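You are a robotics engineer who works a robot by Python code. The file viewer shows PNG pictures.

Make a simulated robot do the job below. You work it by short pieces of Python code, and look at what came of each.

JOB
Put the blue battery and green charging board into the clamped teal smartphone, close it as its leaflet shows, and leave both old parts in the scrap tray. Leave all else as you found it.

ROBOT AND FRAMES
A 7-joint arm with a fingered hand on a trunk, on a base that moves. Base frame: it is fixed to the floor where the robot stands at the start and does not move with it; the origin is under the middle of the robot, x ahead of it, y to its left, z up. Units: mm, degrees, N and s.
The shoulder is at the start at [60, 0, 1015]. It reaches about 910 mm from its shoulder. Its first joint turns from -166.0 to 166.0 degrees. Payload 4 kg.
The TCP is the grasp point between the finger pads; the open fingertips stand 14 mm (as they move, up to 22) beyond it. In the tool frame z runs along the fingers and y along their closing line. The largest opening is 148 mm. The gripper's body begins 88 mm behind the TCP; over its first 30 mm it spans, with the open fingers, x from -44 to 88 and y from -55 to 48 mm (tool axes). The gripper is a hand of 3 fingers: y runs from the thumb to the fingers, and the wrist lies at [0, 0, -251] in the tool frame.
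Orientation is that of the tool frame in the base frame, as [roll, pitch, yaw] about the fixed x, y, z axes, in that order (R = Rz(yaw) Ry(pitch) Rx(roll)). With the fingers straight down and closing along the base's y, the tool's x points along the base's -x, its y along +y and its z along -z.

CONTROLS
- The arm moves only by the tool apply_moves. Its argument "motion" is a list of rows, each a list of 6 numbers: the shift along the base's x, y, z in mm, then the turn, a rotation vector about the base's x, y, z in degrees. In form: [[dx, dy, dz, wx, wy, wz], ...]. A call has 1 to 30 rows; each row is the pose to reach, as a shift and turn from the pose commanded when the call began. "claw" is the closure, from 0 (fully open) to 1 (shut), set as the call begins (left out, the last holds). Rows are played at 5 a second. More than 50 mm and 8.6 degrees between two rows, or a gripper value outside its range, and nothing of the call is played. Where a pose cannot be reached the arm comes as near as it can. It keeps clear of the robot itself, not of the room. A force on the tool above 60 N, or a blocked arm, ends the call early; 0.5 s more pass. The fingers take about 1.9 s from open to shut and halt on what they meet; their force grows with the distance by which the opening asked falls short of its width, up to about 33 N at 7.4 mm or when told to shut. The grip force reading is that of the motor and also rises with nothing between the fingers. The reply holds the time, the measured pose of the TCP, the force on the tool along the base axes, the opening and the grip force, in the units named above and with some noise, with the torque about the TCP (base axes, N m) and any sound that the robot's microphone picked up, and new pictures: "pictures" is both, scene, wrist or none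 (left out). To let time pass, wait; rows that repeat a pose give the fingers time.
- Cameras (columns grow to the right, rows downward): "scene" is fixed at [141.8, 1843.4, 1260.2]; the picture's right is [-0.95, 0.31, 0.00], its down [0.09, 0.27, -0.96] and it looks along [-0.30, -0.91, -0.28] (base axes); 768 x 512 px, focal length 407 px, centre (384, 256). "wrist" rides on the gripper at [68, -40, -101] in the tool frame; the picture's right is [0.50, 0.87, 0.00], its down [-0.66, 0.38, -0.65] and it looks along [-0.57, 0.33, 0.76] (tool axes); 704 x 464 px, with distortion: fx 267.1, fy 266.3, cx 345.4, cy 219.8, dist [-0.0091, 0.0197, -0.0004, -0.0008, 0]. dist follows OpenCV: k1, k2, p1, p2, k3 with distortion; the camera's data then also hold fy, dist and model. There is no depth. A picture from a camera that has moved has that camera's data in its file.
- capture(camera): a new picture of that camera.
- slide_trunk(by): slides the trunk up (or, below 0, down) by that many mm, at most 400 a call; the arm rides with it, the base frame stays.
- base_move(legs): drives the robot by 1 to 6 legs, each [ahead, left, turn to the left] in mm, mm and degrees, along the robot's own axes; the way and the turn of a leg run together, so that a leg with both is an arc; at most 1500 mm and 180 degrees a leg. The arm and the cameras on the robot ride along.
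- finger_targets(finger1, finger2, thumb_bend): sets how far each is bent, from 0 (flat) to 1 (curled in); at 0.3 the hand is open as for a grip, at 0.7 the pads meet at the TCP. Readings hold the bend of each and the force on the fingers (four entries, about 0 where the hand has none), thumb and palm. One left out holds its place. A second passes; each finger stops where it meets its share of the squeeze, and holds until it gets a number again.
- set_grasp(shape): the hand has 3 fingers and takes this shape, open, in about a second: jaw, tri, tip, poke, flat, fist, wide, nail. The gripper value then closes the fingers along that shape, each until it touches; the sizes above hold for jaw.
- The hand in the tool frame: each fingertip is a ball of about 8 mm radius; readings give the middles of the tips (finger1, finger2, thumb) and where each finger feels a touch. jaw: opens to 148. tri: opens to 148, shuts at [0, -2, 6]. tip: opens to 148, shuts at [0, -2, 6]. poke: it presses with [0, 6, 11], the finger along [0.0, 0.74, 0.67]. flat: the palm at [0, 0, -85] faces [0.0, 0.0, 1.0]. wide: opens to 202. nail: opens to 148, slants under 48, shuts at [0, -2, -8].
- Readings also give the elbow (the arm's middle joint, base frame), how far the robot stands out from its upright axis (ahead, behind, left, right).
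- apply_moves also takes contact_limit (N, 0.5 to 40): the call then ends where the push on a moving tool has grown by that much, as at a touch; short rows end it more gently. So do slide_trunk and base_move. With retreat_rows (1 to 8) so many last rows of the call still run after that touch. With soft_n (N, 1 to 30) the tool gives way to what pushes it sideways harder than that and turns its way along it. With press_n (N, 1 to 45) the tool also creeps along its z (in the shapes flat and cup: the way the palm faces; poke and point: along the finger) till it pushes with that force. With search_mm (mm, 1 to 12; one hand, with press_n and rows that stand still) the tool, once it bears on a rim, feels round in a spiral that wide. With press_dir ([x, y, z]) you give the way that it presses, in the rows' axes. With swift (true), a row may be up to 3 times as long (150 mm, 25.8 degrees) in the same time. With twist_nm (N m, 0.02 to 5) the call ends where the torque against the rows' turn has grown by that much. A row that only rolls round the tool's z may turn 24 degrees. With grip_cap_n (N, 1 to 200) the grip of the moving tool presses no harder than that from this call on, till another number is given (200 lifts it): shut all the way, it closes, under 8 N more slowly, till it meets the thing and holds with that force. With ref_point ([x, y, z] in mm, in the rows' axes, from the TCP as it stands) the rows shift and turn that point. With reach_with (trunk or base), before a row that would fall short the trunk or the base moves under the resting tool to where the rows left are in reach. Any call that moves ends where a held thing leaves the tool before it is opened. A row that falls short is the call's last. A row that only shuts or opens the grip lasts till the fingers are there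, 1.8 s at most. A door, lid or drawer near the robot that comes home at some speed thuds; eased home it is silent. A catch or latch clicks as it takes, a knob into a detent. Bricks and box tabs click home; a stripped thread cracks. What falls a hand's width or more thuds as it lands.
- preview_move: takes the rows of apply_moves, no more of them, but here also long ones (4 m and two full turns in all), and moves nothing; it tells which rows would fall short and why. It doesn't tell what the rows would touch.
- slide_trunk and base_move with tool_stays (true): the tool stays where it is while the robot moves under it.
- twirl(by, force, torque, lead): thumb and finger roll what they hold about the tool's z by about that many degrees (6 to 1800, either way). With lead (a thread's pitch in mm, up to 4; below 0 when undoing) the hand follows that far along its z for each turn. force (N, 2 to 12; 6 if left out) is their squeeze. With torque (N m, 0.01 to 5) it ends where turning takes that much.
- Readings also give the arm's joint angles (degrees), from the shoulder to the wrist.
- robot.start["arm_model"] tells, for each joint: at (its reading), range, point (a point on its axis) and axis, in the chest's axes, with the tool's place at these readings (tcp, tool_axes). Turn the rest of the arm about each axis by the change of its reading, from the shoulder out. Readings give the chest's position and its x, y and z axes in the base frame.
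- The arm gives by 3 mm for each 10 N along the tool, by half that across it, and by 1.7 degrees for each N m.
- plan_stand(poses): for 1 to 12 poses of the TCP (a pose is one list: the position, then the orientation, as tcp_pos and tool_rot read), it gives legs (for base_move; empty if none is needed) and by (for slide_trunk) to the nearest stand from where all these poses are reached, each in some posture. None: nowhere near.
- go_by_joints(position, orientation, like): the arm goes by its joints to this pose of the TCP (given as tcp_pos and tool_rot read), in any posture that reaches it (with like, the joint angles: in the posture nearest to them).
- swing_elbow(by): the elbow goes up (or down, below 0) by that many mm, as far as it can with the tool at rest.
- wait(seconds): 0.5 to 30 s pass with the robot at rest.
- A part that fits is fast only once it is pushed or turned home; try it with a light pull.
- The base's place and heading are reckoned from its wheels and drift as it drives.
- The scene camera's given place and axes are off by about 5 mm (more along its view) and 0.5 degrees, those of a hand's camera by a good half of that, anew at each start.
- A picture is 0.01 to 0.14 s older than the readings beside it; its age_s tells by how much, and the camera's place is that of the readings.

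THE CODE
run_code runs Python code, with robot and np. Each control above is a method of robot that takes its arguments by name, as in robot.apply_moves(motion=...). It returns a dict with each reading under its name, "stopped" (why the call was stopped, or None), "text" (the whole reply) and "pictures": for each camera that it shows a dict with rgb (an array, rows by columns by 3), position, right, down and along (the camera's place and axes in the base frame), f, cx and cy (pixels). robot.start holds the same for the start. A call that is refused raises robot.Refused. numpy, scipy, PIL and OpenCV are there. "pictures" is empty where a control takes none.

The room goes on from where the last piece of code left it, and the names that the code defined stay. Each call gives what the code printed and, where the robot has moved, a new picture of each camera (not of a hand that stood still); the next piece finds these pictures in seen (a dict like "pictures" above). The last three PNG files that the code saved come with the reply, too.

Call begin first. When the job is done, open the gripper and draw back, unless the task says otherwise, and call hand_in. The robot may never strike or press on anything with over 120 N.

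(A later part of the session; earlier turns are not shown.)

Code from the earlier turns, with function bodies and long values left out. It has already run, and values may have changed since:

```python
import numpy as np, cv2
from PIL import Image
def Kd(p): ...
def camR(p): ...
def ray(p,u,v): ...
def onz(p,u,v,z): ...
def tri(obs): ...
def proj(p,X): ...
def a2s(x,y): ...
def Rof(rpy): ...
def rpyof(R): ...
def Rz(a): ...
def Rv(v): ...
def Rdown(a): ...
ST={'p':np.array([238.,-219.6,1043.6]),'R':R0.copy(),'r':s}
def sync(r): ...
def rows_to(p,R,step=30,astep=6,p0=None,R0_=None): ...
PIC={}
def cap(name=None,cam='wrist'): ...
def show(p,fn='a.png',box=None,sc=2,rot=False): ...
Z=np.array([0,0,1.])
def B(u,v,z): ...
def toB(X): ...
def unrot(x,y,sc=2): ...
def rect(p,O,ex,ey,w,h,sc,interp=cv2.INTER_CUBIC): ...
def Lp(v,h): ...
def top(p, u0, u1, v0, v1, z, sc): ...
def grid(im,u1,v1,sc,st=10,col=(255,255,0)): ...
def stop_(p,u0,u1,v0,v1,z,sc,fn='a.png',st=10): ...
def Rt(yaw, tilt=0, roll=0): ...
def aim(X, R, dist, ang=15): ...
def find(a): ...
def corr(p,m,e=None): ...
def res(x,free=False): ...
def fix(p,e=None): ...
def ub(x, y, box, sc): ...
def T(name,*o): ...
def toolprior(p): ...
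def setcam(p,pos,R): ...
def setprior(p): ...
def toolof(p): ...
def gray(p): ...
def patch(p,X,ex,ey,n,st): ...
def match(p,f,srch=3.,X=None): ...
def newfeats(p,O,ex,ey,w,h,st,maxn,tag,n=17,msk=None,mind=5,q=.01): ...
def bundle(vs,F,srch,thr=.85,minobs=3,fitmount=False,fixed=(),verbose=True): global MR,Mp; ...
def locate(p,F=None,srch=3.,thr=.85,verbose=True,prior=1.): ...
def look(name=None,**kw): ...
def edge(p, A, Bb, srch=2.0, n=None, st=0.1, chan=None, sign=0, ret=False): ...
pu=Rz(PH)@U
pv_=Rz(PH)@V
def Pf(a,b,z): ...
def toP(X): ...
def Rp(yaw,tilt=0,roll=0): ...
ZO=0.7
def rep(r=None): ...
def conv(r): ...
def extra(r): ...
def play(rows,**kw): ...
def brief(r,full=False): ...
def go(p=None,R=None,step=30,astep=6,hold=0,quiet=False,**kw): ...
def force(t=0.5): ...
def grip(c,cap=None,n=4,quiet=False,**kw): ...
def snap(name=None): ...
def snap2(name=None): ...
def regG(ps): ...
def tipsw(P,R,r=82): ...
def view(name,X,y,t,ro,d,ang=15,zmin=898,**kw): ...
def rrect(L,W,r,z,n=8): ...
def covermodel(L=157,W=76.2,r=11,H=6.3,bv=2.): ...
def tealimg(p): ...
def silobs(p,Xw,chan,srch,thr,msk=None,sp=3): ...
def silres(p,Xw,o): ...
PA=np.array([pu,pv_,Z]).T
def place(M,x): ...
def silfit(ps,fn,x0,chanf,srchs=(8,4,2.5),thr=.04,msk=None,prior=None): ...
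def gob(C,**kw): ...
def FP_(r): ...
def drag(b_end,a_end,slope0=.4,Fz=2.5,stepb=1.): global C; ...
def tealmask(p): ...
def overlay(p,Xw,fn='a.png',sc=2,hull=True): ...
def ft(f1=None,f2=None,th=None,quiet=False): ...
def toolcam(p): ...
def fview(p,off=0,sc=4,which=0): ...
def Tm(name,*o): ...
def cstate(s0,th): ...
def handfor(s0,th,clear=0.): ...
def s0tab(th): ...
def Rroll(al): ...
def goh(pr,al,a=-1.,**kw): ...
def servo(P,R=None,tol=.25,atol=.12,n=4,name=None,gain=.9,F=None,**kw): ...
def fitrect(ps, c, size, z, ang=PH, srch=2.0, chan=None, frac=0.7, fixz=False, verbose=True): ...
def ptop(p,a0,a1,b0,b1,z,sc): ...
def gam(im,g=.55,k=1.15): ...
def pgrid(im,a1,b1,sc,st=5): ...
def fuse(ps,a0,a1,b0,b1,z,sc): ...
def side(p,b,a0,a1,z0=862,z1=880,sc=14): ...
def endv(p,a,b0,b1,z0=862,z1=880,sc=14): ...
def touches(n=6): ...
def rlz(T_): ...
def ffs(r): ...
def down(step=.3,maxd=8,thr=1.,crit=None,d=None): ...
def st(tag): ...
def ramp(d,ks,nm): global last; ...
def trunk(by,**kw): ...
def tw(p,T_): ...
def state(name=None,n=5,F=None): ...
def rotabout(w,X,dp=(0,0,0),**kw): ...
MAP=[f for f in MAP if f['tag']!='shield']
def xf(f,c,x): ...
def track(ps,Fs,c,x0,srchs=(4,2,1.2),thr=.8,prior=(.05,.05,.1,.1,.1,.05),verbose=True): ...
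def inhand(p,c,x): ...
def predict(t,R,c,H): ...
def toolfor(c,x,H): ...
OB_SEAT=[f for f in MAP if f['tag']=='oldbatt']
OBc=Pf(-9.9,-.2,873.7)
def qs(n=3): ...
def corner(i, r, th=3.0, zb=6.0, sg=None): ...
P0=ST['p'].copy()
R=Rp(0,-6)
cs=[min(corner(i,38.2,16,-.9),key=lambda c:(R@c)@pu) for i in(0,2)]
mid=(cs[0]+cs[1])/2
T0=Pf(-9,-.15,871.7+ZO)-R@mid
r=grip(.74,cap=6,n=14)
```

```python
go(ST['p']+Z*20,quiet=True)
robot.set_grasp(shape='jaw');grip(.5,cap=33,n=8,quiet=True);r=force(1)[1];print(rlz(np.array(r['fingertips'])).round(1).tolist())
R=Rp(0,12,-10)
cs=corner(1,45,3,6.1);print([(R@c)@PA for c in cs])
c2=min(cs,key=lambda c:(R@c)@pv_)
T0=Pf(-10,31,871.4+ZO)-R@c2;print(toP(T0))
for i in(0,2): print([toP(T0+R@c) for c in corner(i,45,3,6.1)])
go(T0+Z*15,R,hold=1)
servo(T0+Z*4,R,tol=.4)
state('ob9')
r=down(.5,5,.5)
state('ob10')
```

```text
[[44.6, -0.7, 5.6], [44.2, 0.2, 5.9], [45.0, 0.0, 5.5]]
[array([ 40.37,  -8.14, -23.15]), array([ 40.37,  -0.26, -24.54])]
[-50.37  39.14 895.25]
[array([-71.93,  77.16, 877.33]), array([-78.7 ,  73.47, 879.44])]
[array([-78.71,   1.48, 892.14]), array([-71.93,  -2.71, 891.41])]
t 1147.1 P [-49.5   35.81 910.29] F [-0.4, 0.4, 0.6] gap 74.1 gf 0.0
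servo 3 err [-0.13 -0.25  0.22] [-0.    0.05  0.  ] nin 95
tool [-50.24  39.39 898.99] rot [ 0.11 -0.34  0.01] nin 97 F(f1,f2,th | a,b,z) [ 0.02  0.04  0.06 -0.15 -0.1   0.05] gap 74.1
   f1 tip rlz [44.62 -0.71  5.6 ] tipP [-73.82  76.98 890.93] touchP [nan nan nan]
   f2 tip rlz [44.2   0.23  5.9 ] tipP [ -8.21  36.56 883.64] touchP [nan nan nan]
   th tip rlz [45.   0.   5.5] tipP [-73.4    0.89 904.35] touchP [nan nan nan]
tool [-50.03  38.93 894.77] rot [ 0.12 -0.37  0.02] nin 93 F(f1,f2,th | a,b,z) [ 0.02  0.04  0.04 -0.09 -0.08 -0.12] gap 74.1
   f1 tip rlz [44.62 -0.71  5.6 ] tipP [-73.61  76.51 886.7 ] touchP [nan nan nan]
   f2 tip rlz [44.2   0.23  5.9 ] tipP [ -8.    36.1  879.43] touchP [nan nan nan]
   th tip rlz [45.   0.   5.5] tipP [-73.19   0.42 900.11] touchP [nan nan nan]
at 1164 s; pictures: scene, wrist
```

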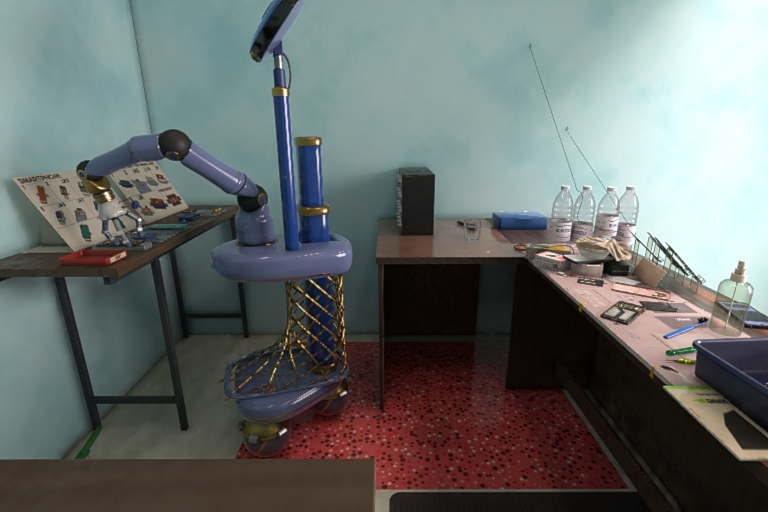

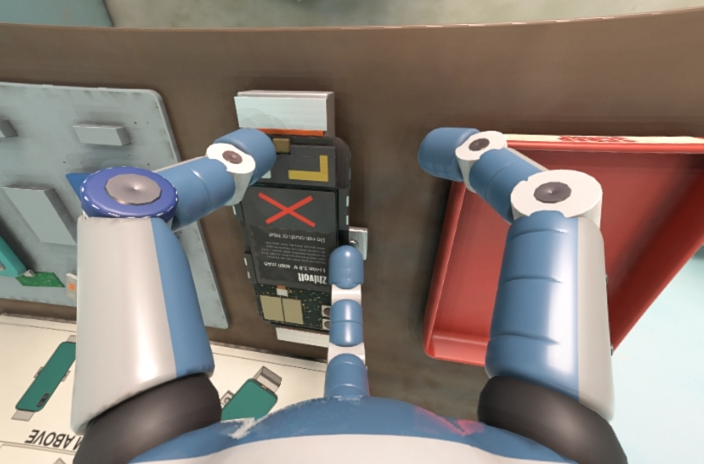

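```python
r=down(.4,3,.5)
state()
r=down(.4,2,0,crit=lambda r:ffs(r).sum()<.3,d=Z)
state()
r=down(.4,5,2.,d=-pv_)
state('ob11')
```

```text
tool [-50.31  39.69 894.29] rot [ 0.1  -0.22  0.06] nin 96 F(f1,f2,th | a,b,z) [ 0.02  2.9   0.06  0.98 -0.02  3.04] gap 74.1
   f1 tip rlz [44.62 -0.71  5.6 ] tipP [-73.93  77.26 886.27] touchP [nan nan nan]
   f2 tip rlz [44.74  0.03  5.94] tipP [ -7.8   37.07 878.67] touchP [ -8.63  36.53 869.68]
   th tip rlz [45.   0.   5.5] tipP [-73.42   1.17 899.7 ] touchP [nan nan nan]
tool [-50.24  39.73 894.47] rot [ 0.11 -0.04  0.04] nin 96 F(f1,f2,th | a,b,z) [0.02 0.74 0.   0.1  0.32 0.71] gap 74.7
   f1 tip rlz [44.62 -0.71  5.6 ] tipP [-73.87  77.3  886.53] touchP [nan nan nan]
   f2 tip rlz [44.69  0.28  5.3 ] tipP [ -7.69  36.96 879.38] touchP [ -9.09  36.   869.85]
   th tip rlz [45.   0.   5.5] tipP [-73.34   1.21 899.95] touchP [nan nan nan]
tool [-50.14  38.42 894.68] rot [ 0.14 -0.1   0.11] nin 93 F(f1,f2,th | a,b,z) [ 0.06  1.5   0.04 -0.25  0.93  1.43] gap 74.3
   f1 tip rlz [44.62 -0.71  5.6 ] tipP [-73.82  75.98 886.74] touchP [nan nan nan]
   f2 tip rlz [44.64  0.48  6.2 ] tipP [ -7.82  35.36 878.81] touchP [ -8.93  36.63 870.14]
   th tip rlz [45.   0.   5.5] tipP [-73.21  -0.12 900.11] touchP [nan nan nan]
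at 1180 s; pictures: scene, wrist
```

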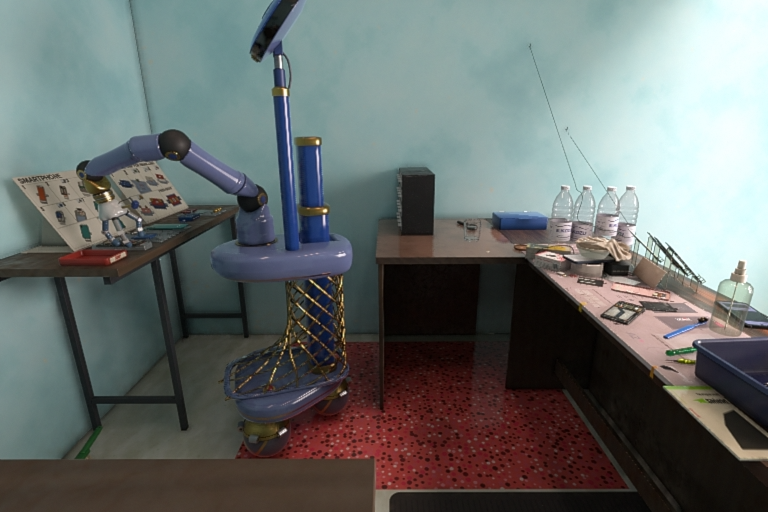

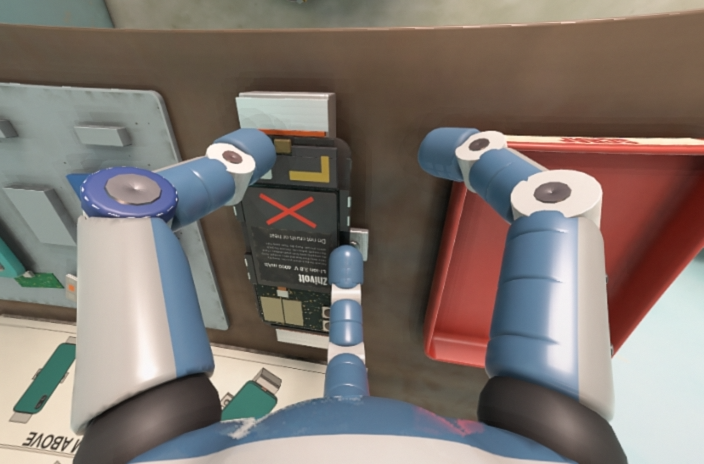

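```python
def pr2(r,tag=''):
    t=r.get('touch');tp=np.array(r['fingertips'])
    print(tag,'F',FP_(r).round(1),'ff',ffs(r),'tip',rlz(tp)[1].round(1),'touch-tip',None if not t or t[1] is None else ((ST['R']@(np.array(t[1])-tp[1]))@PA).round(1),'tcp',toP(r['tcp_pos']).round(1))
go(ST['p']+Z*.5,hold=2,quiet=True)
for k in range(10):
    r=go(ST['p']-pv_*.5,hold=3,quiet=True);pr2(r,k)
    if FP_(r)[1]>6 or r['stopped']: break
state('ob12')
```

```text
0 F [-0.6  1.6  1.4] ff [0.  1.8 0. ] tip [46.  -0.2  6.2] touch-tip [-1.9 -3.1 -7.8] tcp [-50.3  38.  895.2]
1 F [-0.6  1.1  1.1] ff [0.  1.9 0. ] tip [46.  -0.2  6.2] touch-tip [-2.2 -4.1 -8. ] tcp [-50.5  36.9 895. ]
2 F [-0.5  1.8  0.6] ff [0.  2.3 0. ] tip [46.  -0.2  6.2] touch-tip [-2.9 -4.6 -8.2] tcp [-50.5  37.  894.9]
3 F [-0.2  2.5  2.1] ff [0.  3.7 0. ] tip [46.  -0.2  6.2] touch-tip [-2.7 -4.  -7.3] tcp [-50.9  36.8 894.1]
4 F [-0.3  4.1  2.1] ff [0. 5. 0.] tip [44.7 -1.   6.2] touch-tip [-1.2 -5.4 -7.8] tcp [-50.8  36.5 894.5]
5 F [-0.2  4.1  1.4] ff [0.  4.8 0.2] tip [45.  -0.2  5.8] touch-tip [-0.6 -4.2 -8.4] tcp [-51.   36.7 894.4]
6 F [0.8 4.6 3.9] ff [0.  6.6 0. ] tip [45.  -0.2  5.8] touch-tip [-1.3 -4.1 -9. ] tcp [-51.4  36.7 894.5]
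7 F [0.2 5.9 3.1] ff [0.1 7.3 0. ] tip [45.  -0.2  5.8] touch-tip [-1.1 -3.3 -7.6] tcp [-51.1  36.3 894.3]
8 F [0.  7.4 3.6] ff [0.  9.3 0. ] tip [44.4 -1.5  6.2] touch-tip [-1.4 -5.2 -7.8] tcp [-49.2  36.9 894. ]
tool [-50.09  36.59 894.53] rot [ 0.47 -0.34  0.64] nin 95 F(f1,f2,th | a,b,z) [ 0.06  9.74  0.02 -0.01  7.9   3.66] gap 74.1
   f1 tip rlz [44.62 -0.71  5.6 ] tipP [-74.08  73.96 886.7 ] touchP [nan nan nan]
   f2 tip rlz [45.71 -0.17  5.4 ] tipP [ -6.47  34.76 879.26] touchP [ -8.49  30.1  870.39]
   th tip rlz [45.   0.   5.5] tipP [-72.83  -2.2  899.64] touchP [nan nan nan]
at 1192 s; pictures: scene, wrist
```

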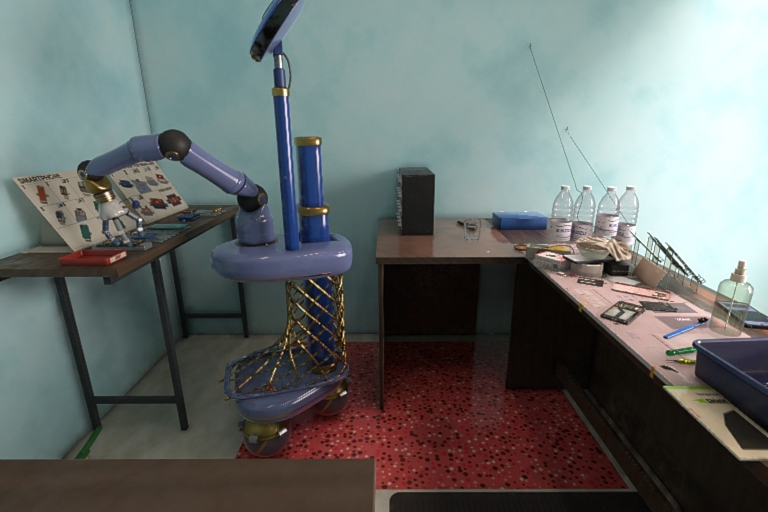

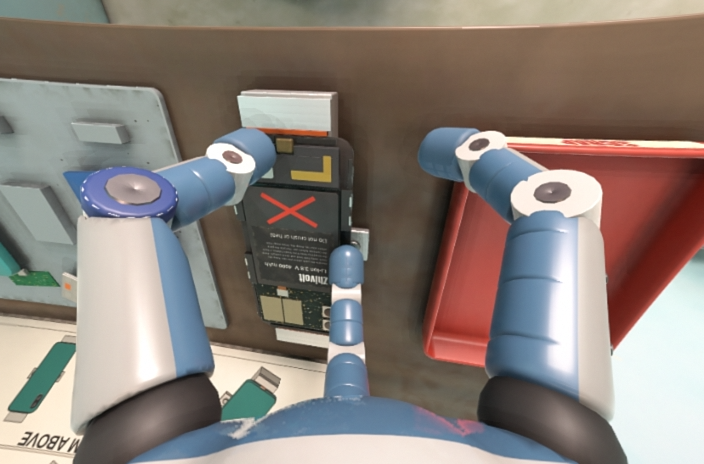

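```python
for k in range(14):
    f=FP_(ST['r']);d=Z*.5-pv_*(.5 if f[1]<11.5 else 0)
    r=go(ST['p']+d,hold=3,quiet=True);pr2(r,k)
    f2_=FP_(r)
    if r['stopped'] or 'heard' in r or f2_[1]<3 or (f[2]<-1.5 and f2_[2]>f[2]+.8) or f2_[2]<-3: break
state('ob13')
print(track(PIC['ob13'],OB_SEAT,OBc,[0]*6))
```

```text
HEARD pop
0 F [-0.6  8.7  1.7] ff [0.1 8.6 0.1] tip [44.8 -0.2  5.7] touch-tip [-0.6 -6.2 -8. ] tcp [-49.5  37.  894. ]
tool [-50.46  36.52 894.51] rot [ 0.53 -0.03  0.75] nin 56 F(f1,f2,th | a,b,z) [ 0.04  9.06  0.   -0.43  8.88  1.63] gap 74.1
   f1 tip rlz [44.62 -0.71  5.6 ] tipP [-74.57  73.85 886.84] touchP [nan nan nan]
   f2 tip rlz [45.08  0.07  6.3 ] tipP [ -7.71  34.41 878.31] touchP [ -8.52  28.75 870.45]
   th tip rlz [45.   0.   5.5] tipP [-73.09  -2.32 899.71] touchP [nan nan nan]
track d(a,b,z,rx,ry,rz) [ 0.22 -0.61 -0.25  0.   -0.07 -0.  ] n 42 med 0.06
[ 0.22 -0.61 -0.25  0.   -0.07 -0.  ]
at 1196 s; pictures: scene, wrist
```

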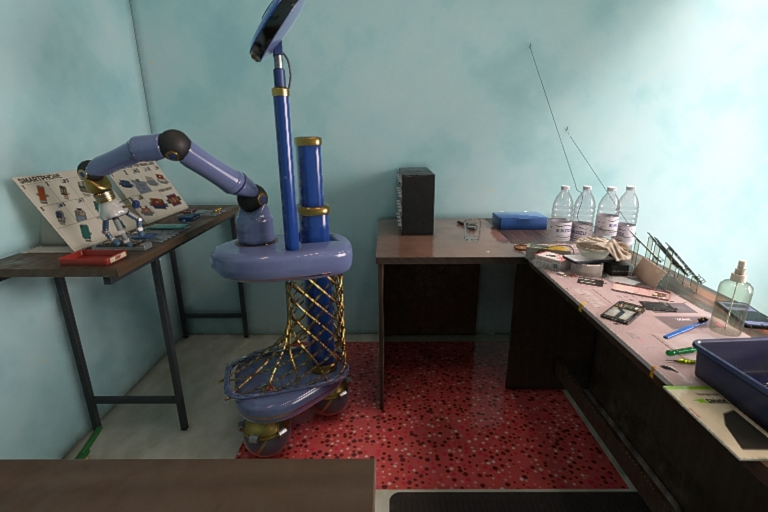

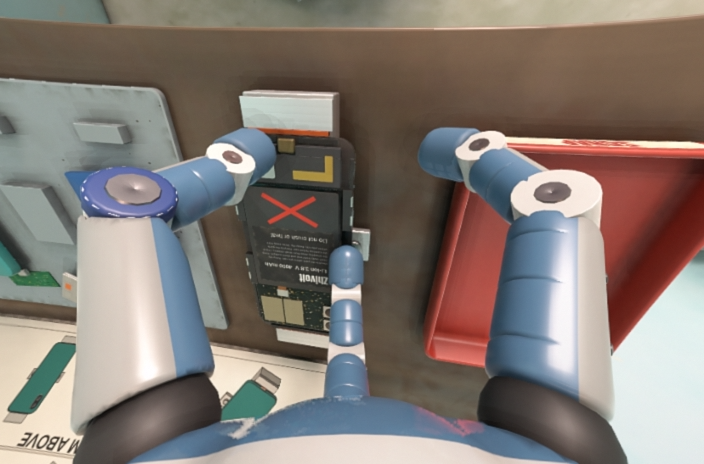

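```python
MAP=[f for f in MAP if f['tag']!='oldbatt']
go(ST['p']+pv_*7.5,step=1.5,hold=2,quiet=True);pr2(ST['r'])
go(ST['p']+Z*20,quiet=True)
R=Rp(0,-20)
cs=[min(corner(i,35.5),key=lambda c:(R@c)[2]) for i in(0,2)];mid=(cs[0]+cs[1])/2
T0=Pf(-9.5,-.9,871.6+ZO)-R@mid;print(toP(T0))
go(T0+Z*18,R,hold=1)
play([[0]*6],grip_cap_n=20)
ft(.52,.3,.53,quiet=True);force(1.5)
servo(T0+Z*6,R,tol=.4)
p=state('ob14');xo=track(p,OB_SEAT,OBc,[0]*6)
```

```text
F [-0.3  2.5 -0.3] ff [0.  1.3 0.1] tip [46.3  2.7  6.3] touch-tip [-2.3 -6.1 -7.5] tcp [-51.1  41.5 895.5]
[  5.01  -0.9  893.74]
t 1200.8 P [  5.16  -3.23 912.41] F [0.2, 0.1, 0.1] gap 74.1 gf 0.0
servo 4 err [ 0.25  0.33 -0.63] [-0.03  0.09 -0.03] nin 130
tool [  4.77  -1.24 900.37] rot [ 0.14 -0.38  0.15] nin 130 F(f1,f2,th | a,b,z) [ 0.04  0.02  0.02 -0.03  0.07 -0.18] gap 54.9
   f1 tip rlz [41.57  0.6   6.  ] tipP [-12.22  35.05 887.09] touchP [nan nan nan]
   f2 tip rlz [81.2   0.35  6.2 ] tipP [ 83.17  -1.56 921.74] touchP [nan nan nan]
   th tip rlz [39.1  0.1  5.7] tipP [-11.69 -35.05 887.56] touchP [nan nan nan]
track d(a,b,z,rx,ry,rz) [ 0.15 -0.61 -0.15  0.12 -0.01 -0.01] n 45 med 0.09
at 1212 s; pictures: scene, wrist
```

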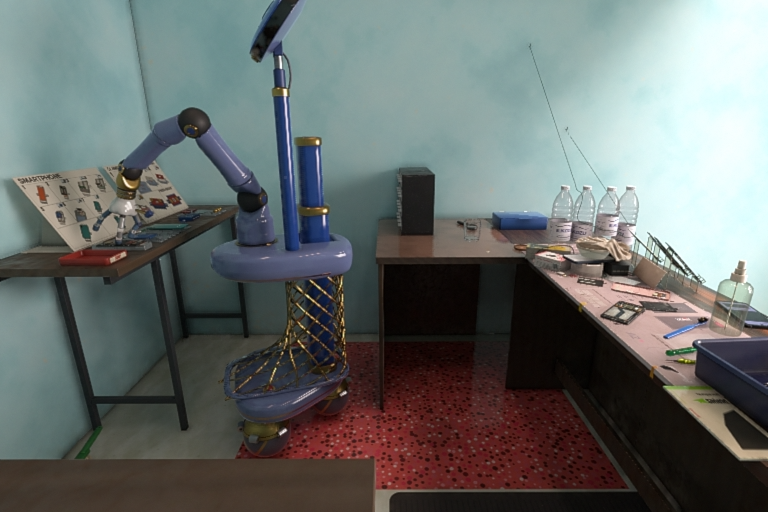

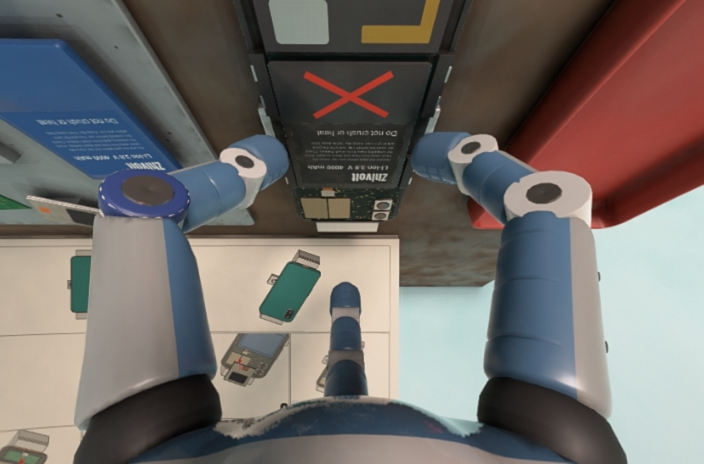

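```python
servo(T0+Z*.2,R,tol=.45,n=4)
state()
play([[0]*6],grip_cap_n=5)
ft(.558,None,.558,quiet=True);force(1.5)
p=state('ob15');xo=track(p,OB_SEAT,OBc,xo)
```

```text
servo 2 err [-0.09  0.07  0.11] [-0.01  0.08 -0.03] nin 120
tool [  5.11  -0.97 893.86] rot [ 0.17 -0.08  0.21] nin 121 F(f1,f2,th | a,b,z) [0.02 0.04 0.04 0.02 0.02 0.02] gap 54.9
   f1 tip rlz [41.57  0.6   6.  ] tipP [-11.88  35.32 880.57] touchP [nan nan nan]
   f2 tip rlz [81.2   0.35  6.2 ] tipP [ 83.51  -1.29 915.21] touchP [nan nan nan]
   th tip rlz [39.1  0.1  5.7] tipP [-11.35 -34.79 881.05] touchP [nan nan nan]
tool [  5.26  -0.56 893.8 ] rot [ 0.21 -0.08  0.13] nin 114 F(f1,f2,th | a,b,z) [1.88 0.04 0.22 0.65 2.03 0.1 ] gap 47.4
   f1 tip rlz [36.8  -1.27  6.3 ] tipP [-10.86  30.7  880.52] touchP [ -9.84  27.71 871.79]
   f2 tip rlz [81.2   0.35  6.2 ] tipP [ 83.65  -1.   915.16] touchP [nan nan nan]
   th tip rlz [36.1 -0.1  6. ] tipP [ -9.58 -31.84 881.26] touchP [nan nan nan]
track d(a,b,z,rx,ry,rz) [ 0.11 -0.63 -0.22  0.04  0.04  0.01] n 46 med 0.07
at 1224 s; pictures: scene, wrist
```

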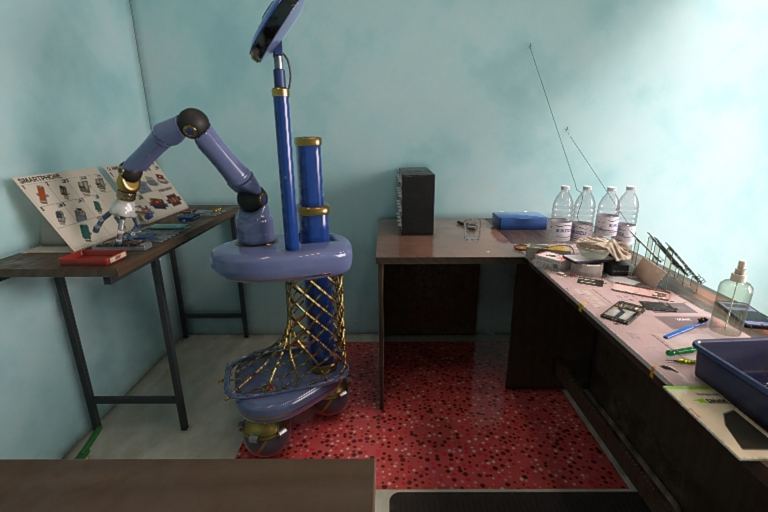

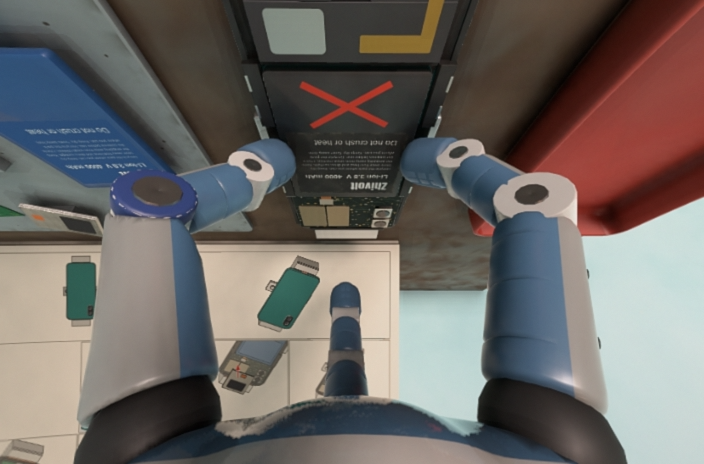

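```python
for b in (.57,.58,.59):
    ft(None,None,b,quiet=True);r=force(1)[1];print(b,ffs(r),FP_(r),rlz(np.array(r['fingertips']))[[0,2]].round(1).tolist())
    if ffs(r)[2]>2.6: break
p=state('ob16');xo=track(p,OB_SEAT,OBc,xo)
```

```text
0.57 [2.1 0.1 2.2] [0.06 0.54 0.38] [[36.8, -1.3, 6.3], [34.3, -0.6, 6.3]]
0.58 [2.7 0.1 3.9] [-0.11 -1.13  0.36] [[37.0, 0.0, 5.8], [31.9, 0.1, 5.9]]
tool [  5.08  -1.21 893.97] rot [ 0.16 -0.07  0.18] nin 119 F(f1,f2,th | a,b,z) [ 2.54  0.06  3.78  0.1  -0.89  0.56] gap 45.9
   f1 tip rlz [36.96  0.02  5.8 ] tipP [-10.27  30.81 881.49] touchP [-11.26  29.37 871.27]
   f2 tip rlz [81.2   0.35  6.2 ] tipP [ 83.48  -1.56 915.31] touchP [nan nan nan]
   th tip rlz [31.9  0.1  5.9] tipP [ -7.96 -28.79 882.22] touchP [-10.97 -28.98 872.64]
track d(a,b,z,rx,ry,rz) [ 0.25  0.13 -0.01 -0.43  0.    0.74] n 44 med 0.09
at 1231 s; pictures: scene, wrist
```

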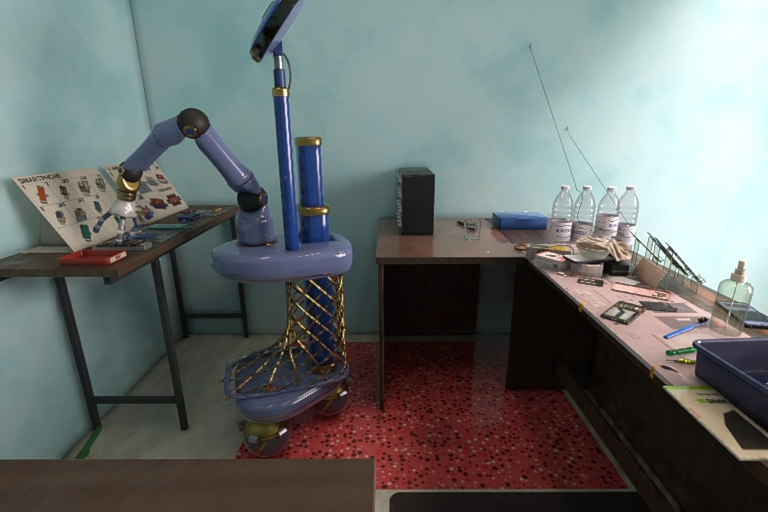

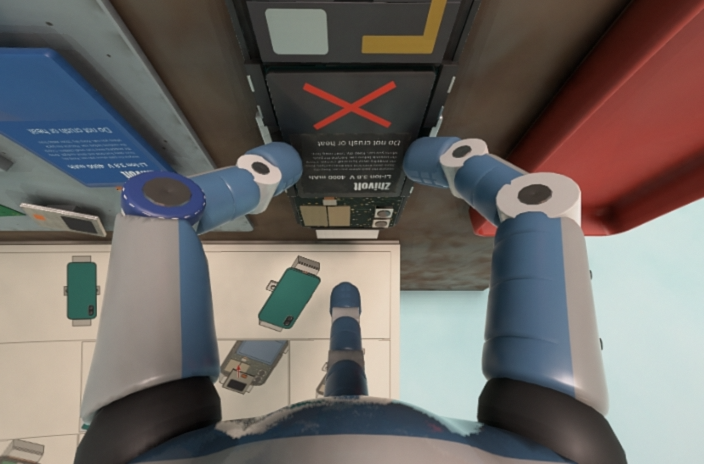

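```python
ft(None,None,.574,quiet=True);r=force(1)[1];print(ffs(r),FP_(r))
for k in range(4):
    r=go(ST['p']+Z*1.5,step=.5,hold=2,quiet=True);p=look('ob17',verbose=False);print(k,ffs(r),FP_(r),toP(p['t']));xo=track(p,OB_SEAT,OBc,xo)
    if r['stopped'] or ffs(r)[[0,2]].min()<.6: break
```

```text
[2.9 0.  3.4] [ 0.03 -0.25  0.69]
0 [2.5 0.  3.1] [-0.13 -0.94 -0.41] [  5.07  -1.18 895.17]
track d(a,b,z,rx,ry,rz) [ 0.19  0.01  0.93 -0.27  1.32  0.92] n 44 med 0.08
1 [2.2 0.  3.3] [-0.11 -0.87 -0.33] [  5.1   -0.54 896.57]
track d(a,b,z,rx,ry,rz) [ 0.62  0.59  1.95 -0.86  2.45  0.1 ] n 43 med 0.07
2 [2.4 0.  3.1] [-0.54 -0.85 -0.67] [  5.24  -0.65 897.83]
track d(a,b,z,rx,ry,rz) [ 0.77  0.54  3.19 -1.03  4.24  0.14] n 45 med 0.08
3 [2.6 0.  3. ] [ 0.04 -0.78 -0.73] [  4.51  -1.02 900.35]
track d(a,b,z,rx,ry,rz) [ 0.26  0.48  5.44 -1.35  6.41  0.34] n 43 med 0.08
at 1239 s; pictures: scene, wrist
```

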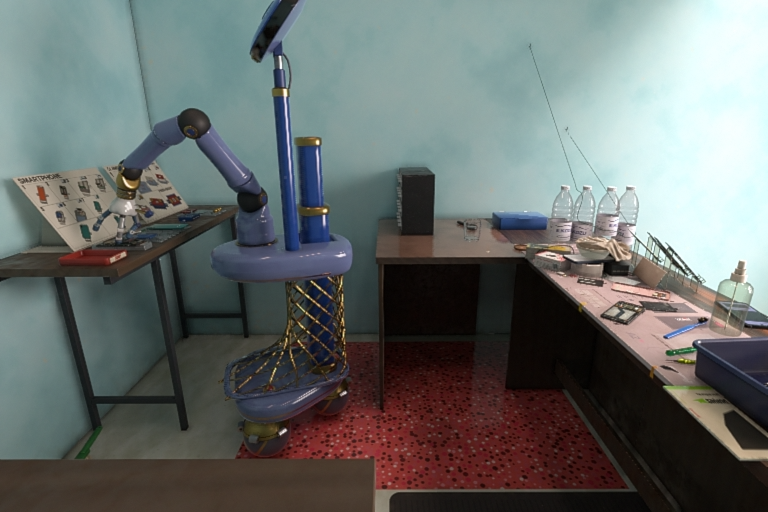

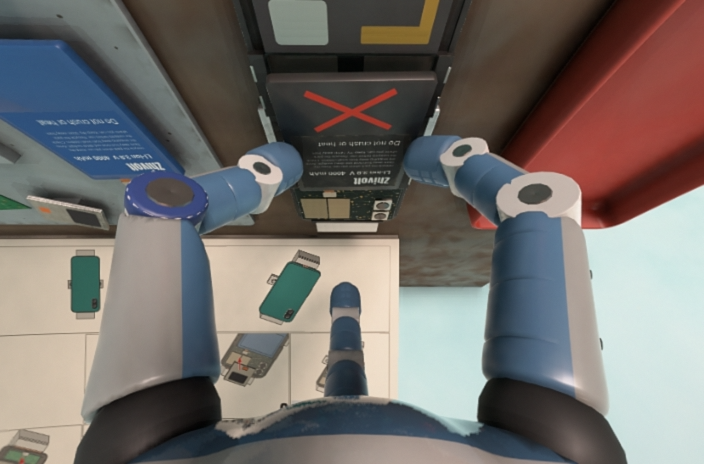

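```python
r=go(ST['p']-pv_*.8,hold=2,quiet=True);print(ffs(r),FP_(r))
for k in range(3):
    r=go(ST['p']+Z*1.5,step=.5,hold=2,quiet=True);p=look('ob17',verbose=False);print(k,ffs(r),FP_(r),toP(p['t']));xo=track(p,OB_SEAT,OBc,xo+[0,0,1.2,0,1,0])
    if r['stopped'] or ffs(r)[[0,2]].min()<.6: break
p=state('ob18')
```

```text
[2.6 0.  2.7] [-0.03  0.28 -0.43]
0 [2.7 0.  2.7] [ 0.06  0.11 -0.33] [  4.67  -1.77 900.61]
track d(a,b,z,rx,ry,rz) [ 0.37 -0.16  5.72 -1.34  5.26  0.54] n 44 med 0.09
1 [2.7 0.  2.6] [ 0.18  0.16 -0.72] [  3.8   -2.6  902.89]
track d(a,b,z,rx,ry,rz) [-0.52 -0.98  8.   -1.32  5.4   0.56] n 44 med 0.08
2 [2.8 0.1 2.6] [ 0.15 -0.12 -0.53] [  3.89  -2.4  904.18]
track d(a,b,z,rx,ry,rz) [-0.42 -0.78  9.29 -1.34  5.47  0.57] n 45 med 0.1
tool [  3.9   -2.41 904.19] rot [ 0.16 -0.09  0.22] nin 124 F(f1,f2,th | a,b,z) [ 2.68  0.    2.7  -0.05 -0.1  -0.57] gap 45.9
   f1 tip rlz [37.89 -0.17  6.5 ] tipP [-11.82  30.31 890.83] touchP [-12.61  27.72 881.72]
   f2 tip rlz [81.2   0.35  6.2 ] tipP [ 82.29  -2.71 925.56] touchP [nan nan nan]
   th tip rlz [31.8  0.1  7.1] tipP [ -8.65 -29.91 891.32] touchP [-11.54 -30.1  881.77]
at 1248 s; pictures: scene, wrist
```

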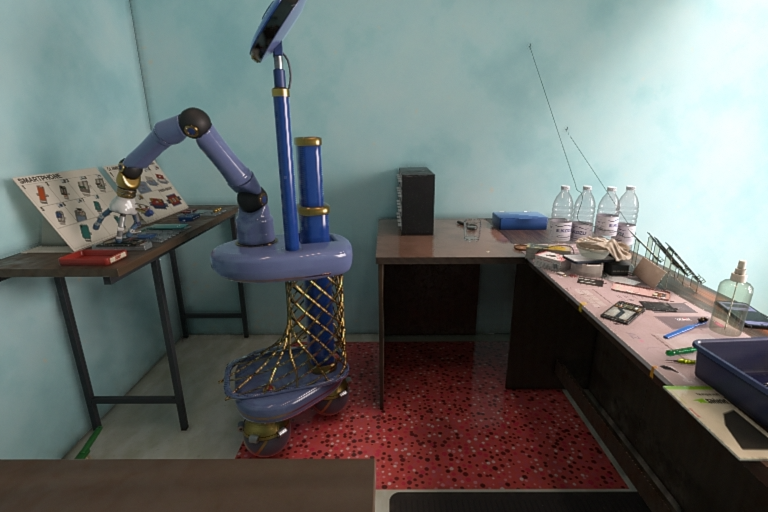

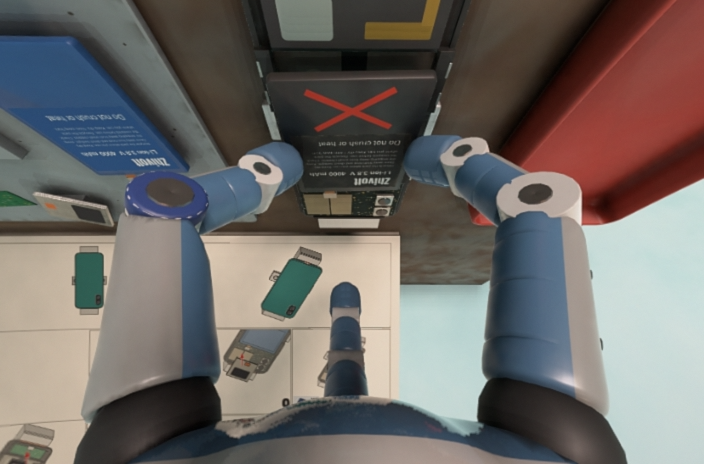

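```python
HB=inhand(PIC['ob18'],OBc,xo)
go(ST['p']+Z*3,step=.7,hold=1,quiet=True)
Xp=OBc+PA@(xo[:3]+[0,0,3])
r=rotabout(pv_*-5,Xp,astep=.7,step=1,hold=2,quiet=True)
p=look(verbose=False);xo=track(p,OB_SEAT,OBc,predict(p['t'],p['R'],OBc,HB));print(ffs(r),FP_(r))
r=go(ST['p']+pv_*74+pu*12,step=3,hold=2,quiet=True)
p=look(verbose=False);xo=track(p,OB_SEAT,OBc,predict(p['t'],p['R'],OBc,HB));print(ffs(r),FP_(r),inhand(p,OBc,xo)[0]-HB[0])
if ffs(r)[[0,2]].min()>1.5:
    r=go(ST['p']+pv_*(148-xo[1])+pu*(25-xo[0]),step=3,hold=2,quiet=True)
    p=look('ob19');xo=track(p,OB_SEAT,OBc,predict(p['t'],p['R'],OBc,HB));print(ffs(r),FP_(r),inhand(p,OBc,xo)[0]-HB[0])
    Image.fromarray(pgrid(gam(ptop(p,-90,100,70,230,872,5)),100,230,5,10)).save('a.png')
```

```text
Traceback (most recent call last):
  File "code93", line 4, in <module>
    r=rotabout(pv_*-5,Xp,astep=.7,step=1,hold=2,quiet=True)
  File "code66", line 3, in rotabout
    R=Rv(w);return go(X+R@(ST['p']-X)+np.array(dp),R@ST['R'],hold=2,quiet=True,**kw)
                   ~~^^^^^^^^^^^^^^^^^^^^^^^^^^^^^^^^^^^^^^^^^^^^^^^^^^^^^^^^^^^^^^^
TypeError: go() got multiple values for keyword argument 'hold'
at 1249 s; pictures: scene, wrist
```

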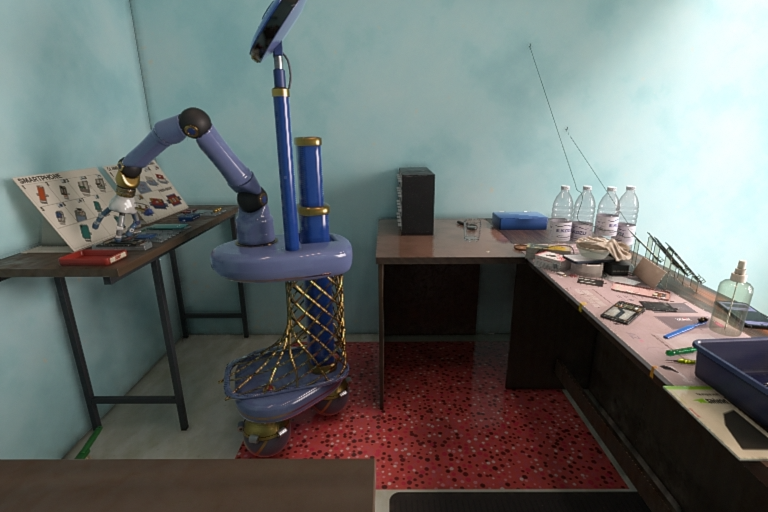

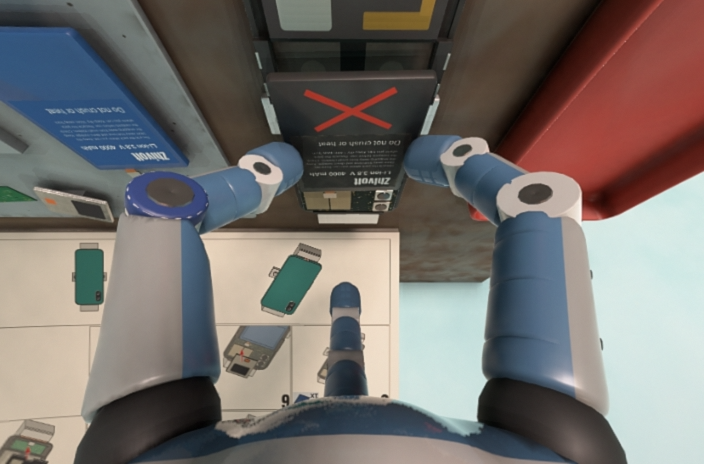

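```python
r=rotabout(pv_*-5,Xp,astep=.7,step=1)
p=look(verbose=False);xo=track(p,OB_SEAT,OBc,predict(p['t'],p['R'],OBc,HB));print(ffs(r),FP_(r))
r=go(ST['p']+pv_*74+pu*12,step=3,hold=2,quiet=True)
p=look(verbose=False);xo=track(p,OB_SEAT,OBc,predict(p['t'],p['R'],OBc,HB));print(ffs(r),FP_(r),inhand(p,OBc,xo)[0]-HB[0])
if ffs(r)[[0,2]].min()>1.5:
    r=go(ST['p']+pv_*(148-xo[1])+pu*(25-xo[0]),step=3,hold=2,quiet=True)
    p=look('ob19');xo=track(p,OB_SEAT,OBc,predict(p['t'],p['R'],OBc,HB));print(ffs(r),FP_(r),inhand(p,OBc,xo)[0]-HB[0])
    Image.fromarray(pgrid(gam(ptop(p,-90,100,70,230,872,5)),100,230,5,10)).save('a.png')
```

```text
track d(a,b,z,rx,ry,rz) [ 0.07 -1.15 12.11 -1.38  2.3   0.64] n 44 med 0.09
[2.7 0.  2.6] [ 0.49 -0.2  -0.37]
track d(a,b,z,rx,ry,rz) [12.46 73.45 12.26 -1.38  4.85  0.6 ] n 45 med 0.08
[2.6 0.1 2.6] [-0.17  0.09 -0.44] [-0.04  0.01  0.17]
loc n 23 20 med 0.31 dx [ 0.53  0.03  0.31 -0.03 -0.03  0.03] tool [545.08 501.21 909.04] -cmd [ 0.22 -2.88  0.93] [0.16 0.11 0.33]
track d(a,b,z,rx,ry,rz) [ 25.47 148.23  12.77  -1.47   7.41   0.68] n 45 med 0.1
[2.7 0.1 2.7] [ 0.43  0.13 -0.71] [-0.06  0.01  0.31]
at 1264 s; pictures: scene, wrist, a.png
```

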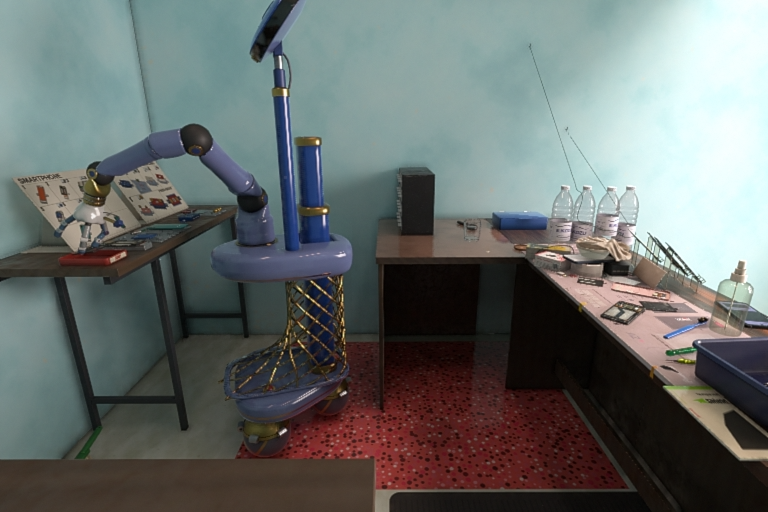

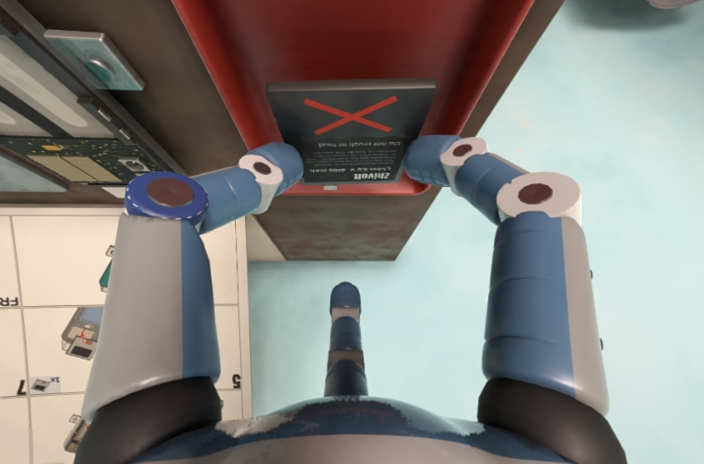

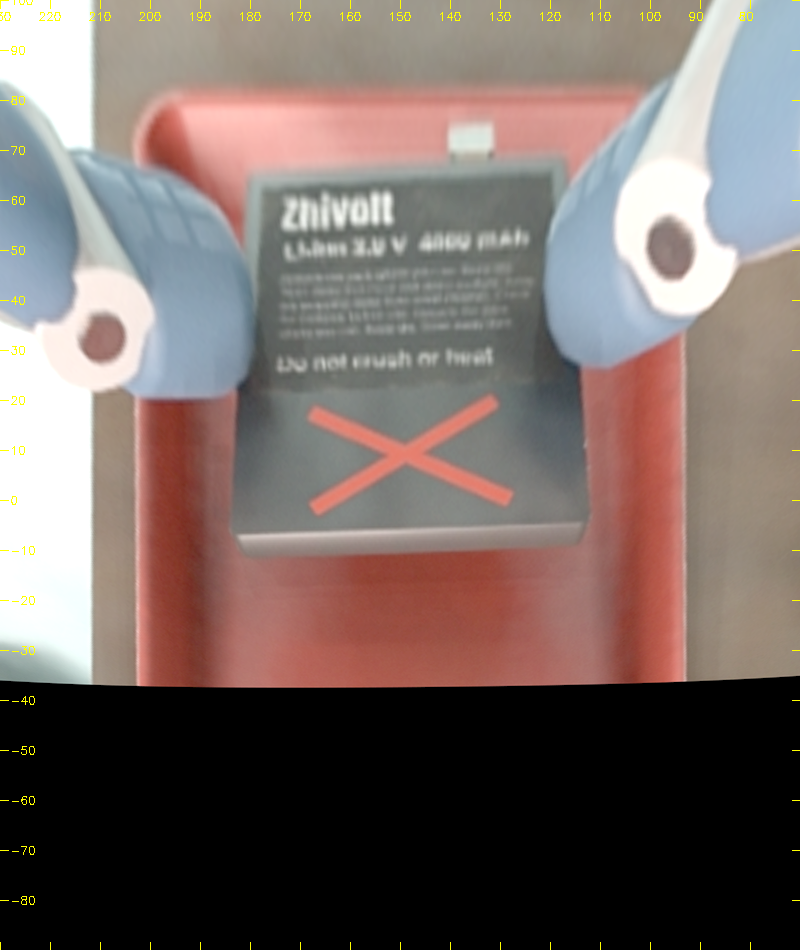

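```python
r=go(ST['p']-Z*22,step=3,hold=2,quiet=True);print(ffs(r),FP_(r))
for k in range(10):
    r=go(ST['p']-Z*1,hold=2,quiet=True);print(k,ffs(r),FP_(r))
    if FP_(r)[2]>.7 or r['stopped']: break
p=look('ob20');xo=track(p,OB_SEAT,OBc,predict(p['t'],p['R'],OBc,HB)+[0,0,0,0,-2,0],srchs=(6,3,1.5))
if xo[2]<-12:
    ft(.535,None,.54,quiet=True);r=force(1)[1];print(ffs(r),FP_(r))
    r=go(ST['p']+Z*30,step=5,hold=1);r=go(ST['p']+Z*25,hold=2)
    p=look('ob21');xo=track(p,OB_SEAT,OBc,xo)
```

```text
[2.8 0.  2.7] [-0.1  -0.18 -0.48]
0 [2.7 0.  2.7] [-0.02 -0.13 -0.01]
1 [2.7 0.1 2.7] [ 0.48  0.73 -0.65]
2 [2.7 0.1 2.7] [ 0.22  0.44 -0.43]
3 [2.7 0.1 2.6] [-0.54 -0.05 -0.54]
4 [2.7 0.  2.7] [ 0.08  0.09 -0.47]
5 [2.7 0.1 2.8] [ 0.22 -0.1  -0.53]
6 [2.6 0.1 2.6] [-0.02 -0.06  0.07]
7 [2.6 0.  2.9] [-0.21  0.16  0.71]
loc n 11 10 med 0.22 dx [ 0.25 -0.19  0.73 -0.02 -0.01  0.01] tool [544.71 501.72 879.66] -cmd [-0.14 -2.37  1.55] [0.15 0.12 0.27]
track d(a,b,z,rx,ry,rz) [ 25.   148.74 -16.43  -1.11  -0.05   0.75] n 44 med 0.07
[0. 0. 0.] [-0.28 -0.01 -0.07]
t 1275.9 P [ 27.96 147.25 909.98] F [0.0, -0.3, 0.8] gap 51.2 gf 0.0
t 1276.6 P [ 28.24 146.72 934.18] F [-0.4, -0.23, 0.9] gap 51.2 gf 0.1
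loc n 37 34 med 0.19 dx [-0.1  -0.17  0.11 -0.03  0.02 -0.02] tool [544.97 500.28 934.  ] -cmd [ 0.11 -3.81  0.89] [0.07 0.18 0.28]
track d(a,b,z,rx,ry,rz) [ 24.73 148.64 -17.16  -0.06   0.08   0.54] n 43 med 0.07
at 1277 s; pictures: scene, wrist
```

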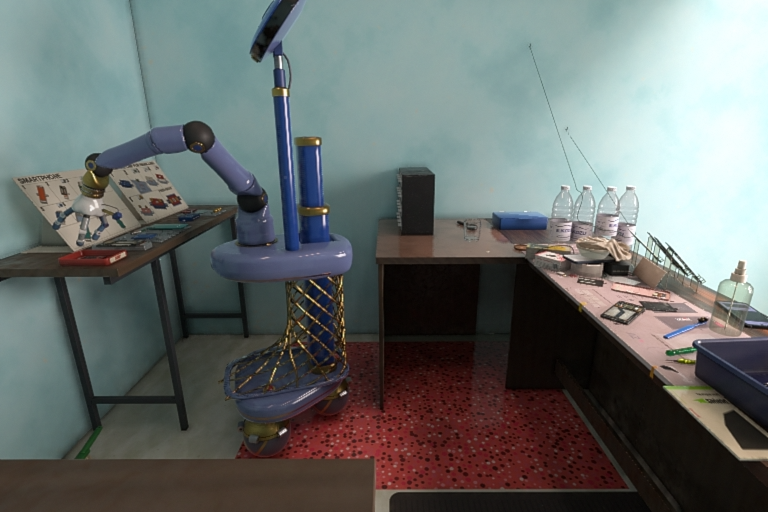

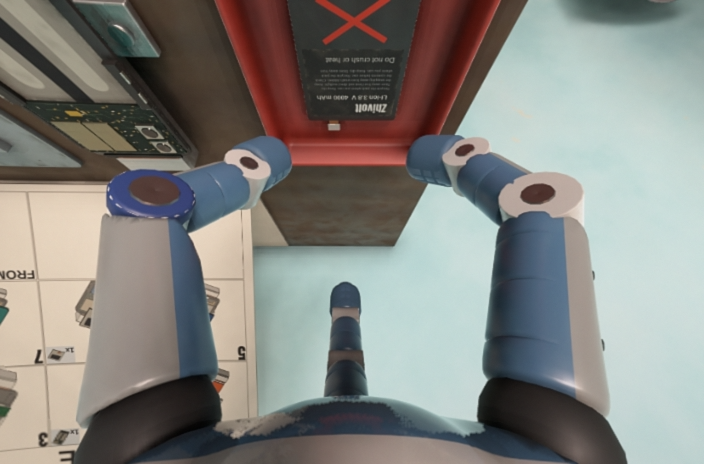

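```python
OB_TRAY=xo.copy()
go(Pf(-30,0,935),Rp(0),hold=1,quiet=True)
robot.set_grasp(shape='jaw');grip(0,cap=20,n=8,quiet=True)
ws=[]
def viewy(name,X,y,t,ro,d,**kw):
    # yaw in steps so that the wrist never takes the short way round
    y0=ST.get('yaw',0)
    if abs(y-y0)>100:
        for yy in np.linspace(y0,y,int(abs(y-y0)//80)+2)[1:-1]: go(np.r_[ST['p'][:2],max(ST['p'][2],925)],Rp(yy),quiet=True)
    ST['yaw']=y
    return view(name,X,y,t,ro,d,**kw)
ST['yaw']=0
for i,(X,y,t,ro,d,an) in enumerate([(Pf(-55,0,872),0,0,0,105,15),(Pf(-60,0,872),0,-25,0,125,5),(Pf(-50,0,872),90,0,0,105,15),(Pf(-60,0,872),90,-25,0,120,5),(Pf(-50,0,872),-90,0,0,105,15),(Pf(-60,0,872),-90,-25,0,120,5),(Pf(-55,0,872),-180,0,0,105,15),(Pf(-55,0,872),-180,-15,0,120,3),(Pf(10,0,872),-180,0,0,115,15)]):
    ws.append(viewy('w%d'%i,X,y,t,ro,d,ang=an,zmin=895))
im=fuse([ws[i] for i in(0,2,4,6,8)],-85,50,-45,45,869.3,8)
Image.fromarray(pgrid(gam(im.astype(np.uint8)),50,45,8,10)).save('a.png')
show(ws[7],'b.png',sc=2)
```

```text
loc n 126 114 med 0.14 dx [ 0.32  0.43  0.02  0.08  0.02 -0.02] tool [477.47 351.05 908.72] -cmd [ 0.8  -2.96  1.27] [ 0.28 -0.37  0.08]
loc n 32 32 med 0.11 dx [-0.57  0.59 -0.15 -0.03 -0.05 -0.01] tool [382.19 350.66 922.3 ] -cmd [ 0.5  -3.32  1.48] [ 0.19 -0.13  0.23]
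loc n 65 65 med 0.16 dx [ 0.07  0.06  0.22 -0.03  0.03  0.03] tool [468.74 362.96 908.11] -cmd [ 0.35 -4.15  0.66] [ 0.26  0.07 -0.03]
loc n 64 62 med 0.1 dx [ 0.36 -0.73 -0.22  0.02 -0.02 -0.01] tool [457.45 273.77 921.32] -cmd [-0.93 -2.96  0.32] [-0.03  0.05  0.09]
!! off by [-2.05 -4.43  1.96]
loc n 122 116 med 0.17 dx [ 0.28  0.44 -0.75  0.    0.09  0.  ] tool [468.64 336.28 908.1 ] -cmd [ 0.03 -4.5   0.65] [-0.11  0.04  0.27]
loc n 37 34 med 0.17 dx [ 0.41  0.3   0.12  0.01  0.   -0.02] tool [459.29 427.97 921.39] -cmd [ 0.67 -3.01  0.4 ] [-0.18 -0.15  0.15]
!! off by [-3.11 -2.99  0.35]
loc n 45 43 med 0.15 dx [-0.08 -0.18 -0.02  0.03  0.01 -0.02] tool [450.36 350.54 908.08] -cmd [ 0.02 -3.25  0.62] [-0.25 -0.04 -0.01]
loc n 75 63 med 0.22 dx [ 0.11 -0.11 -0.76 -0.01  0.03 -0.02] tool [516.34 350.42 912.96] -cmd [ 0.75 -3.36  0.61] [-0.2   0.08  0.03]
loc n 76 64 med 0.2 dx [ 0.63  0.05 -0.07  0.08 -0.04 -0.04] tool [515.28 351.16 906.  ] -cmd [ 0.74 -3.17  0.19] [ 0.12  0.35 -0.07]
at 1319 s; pictures: scene, wrist, a.png, b.png
```

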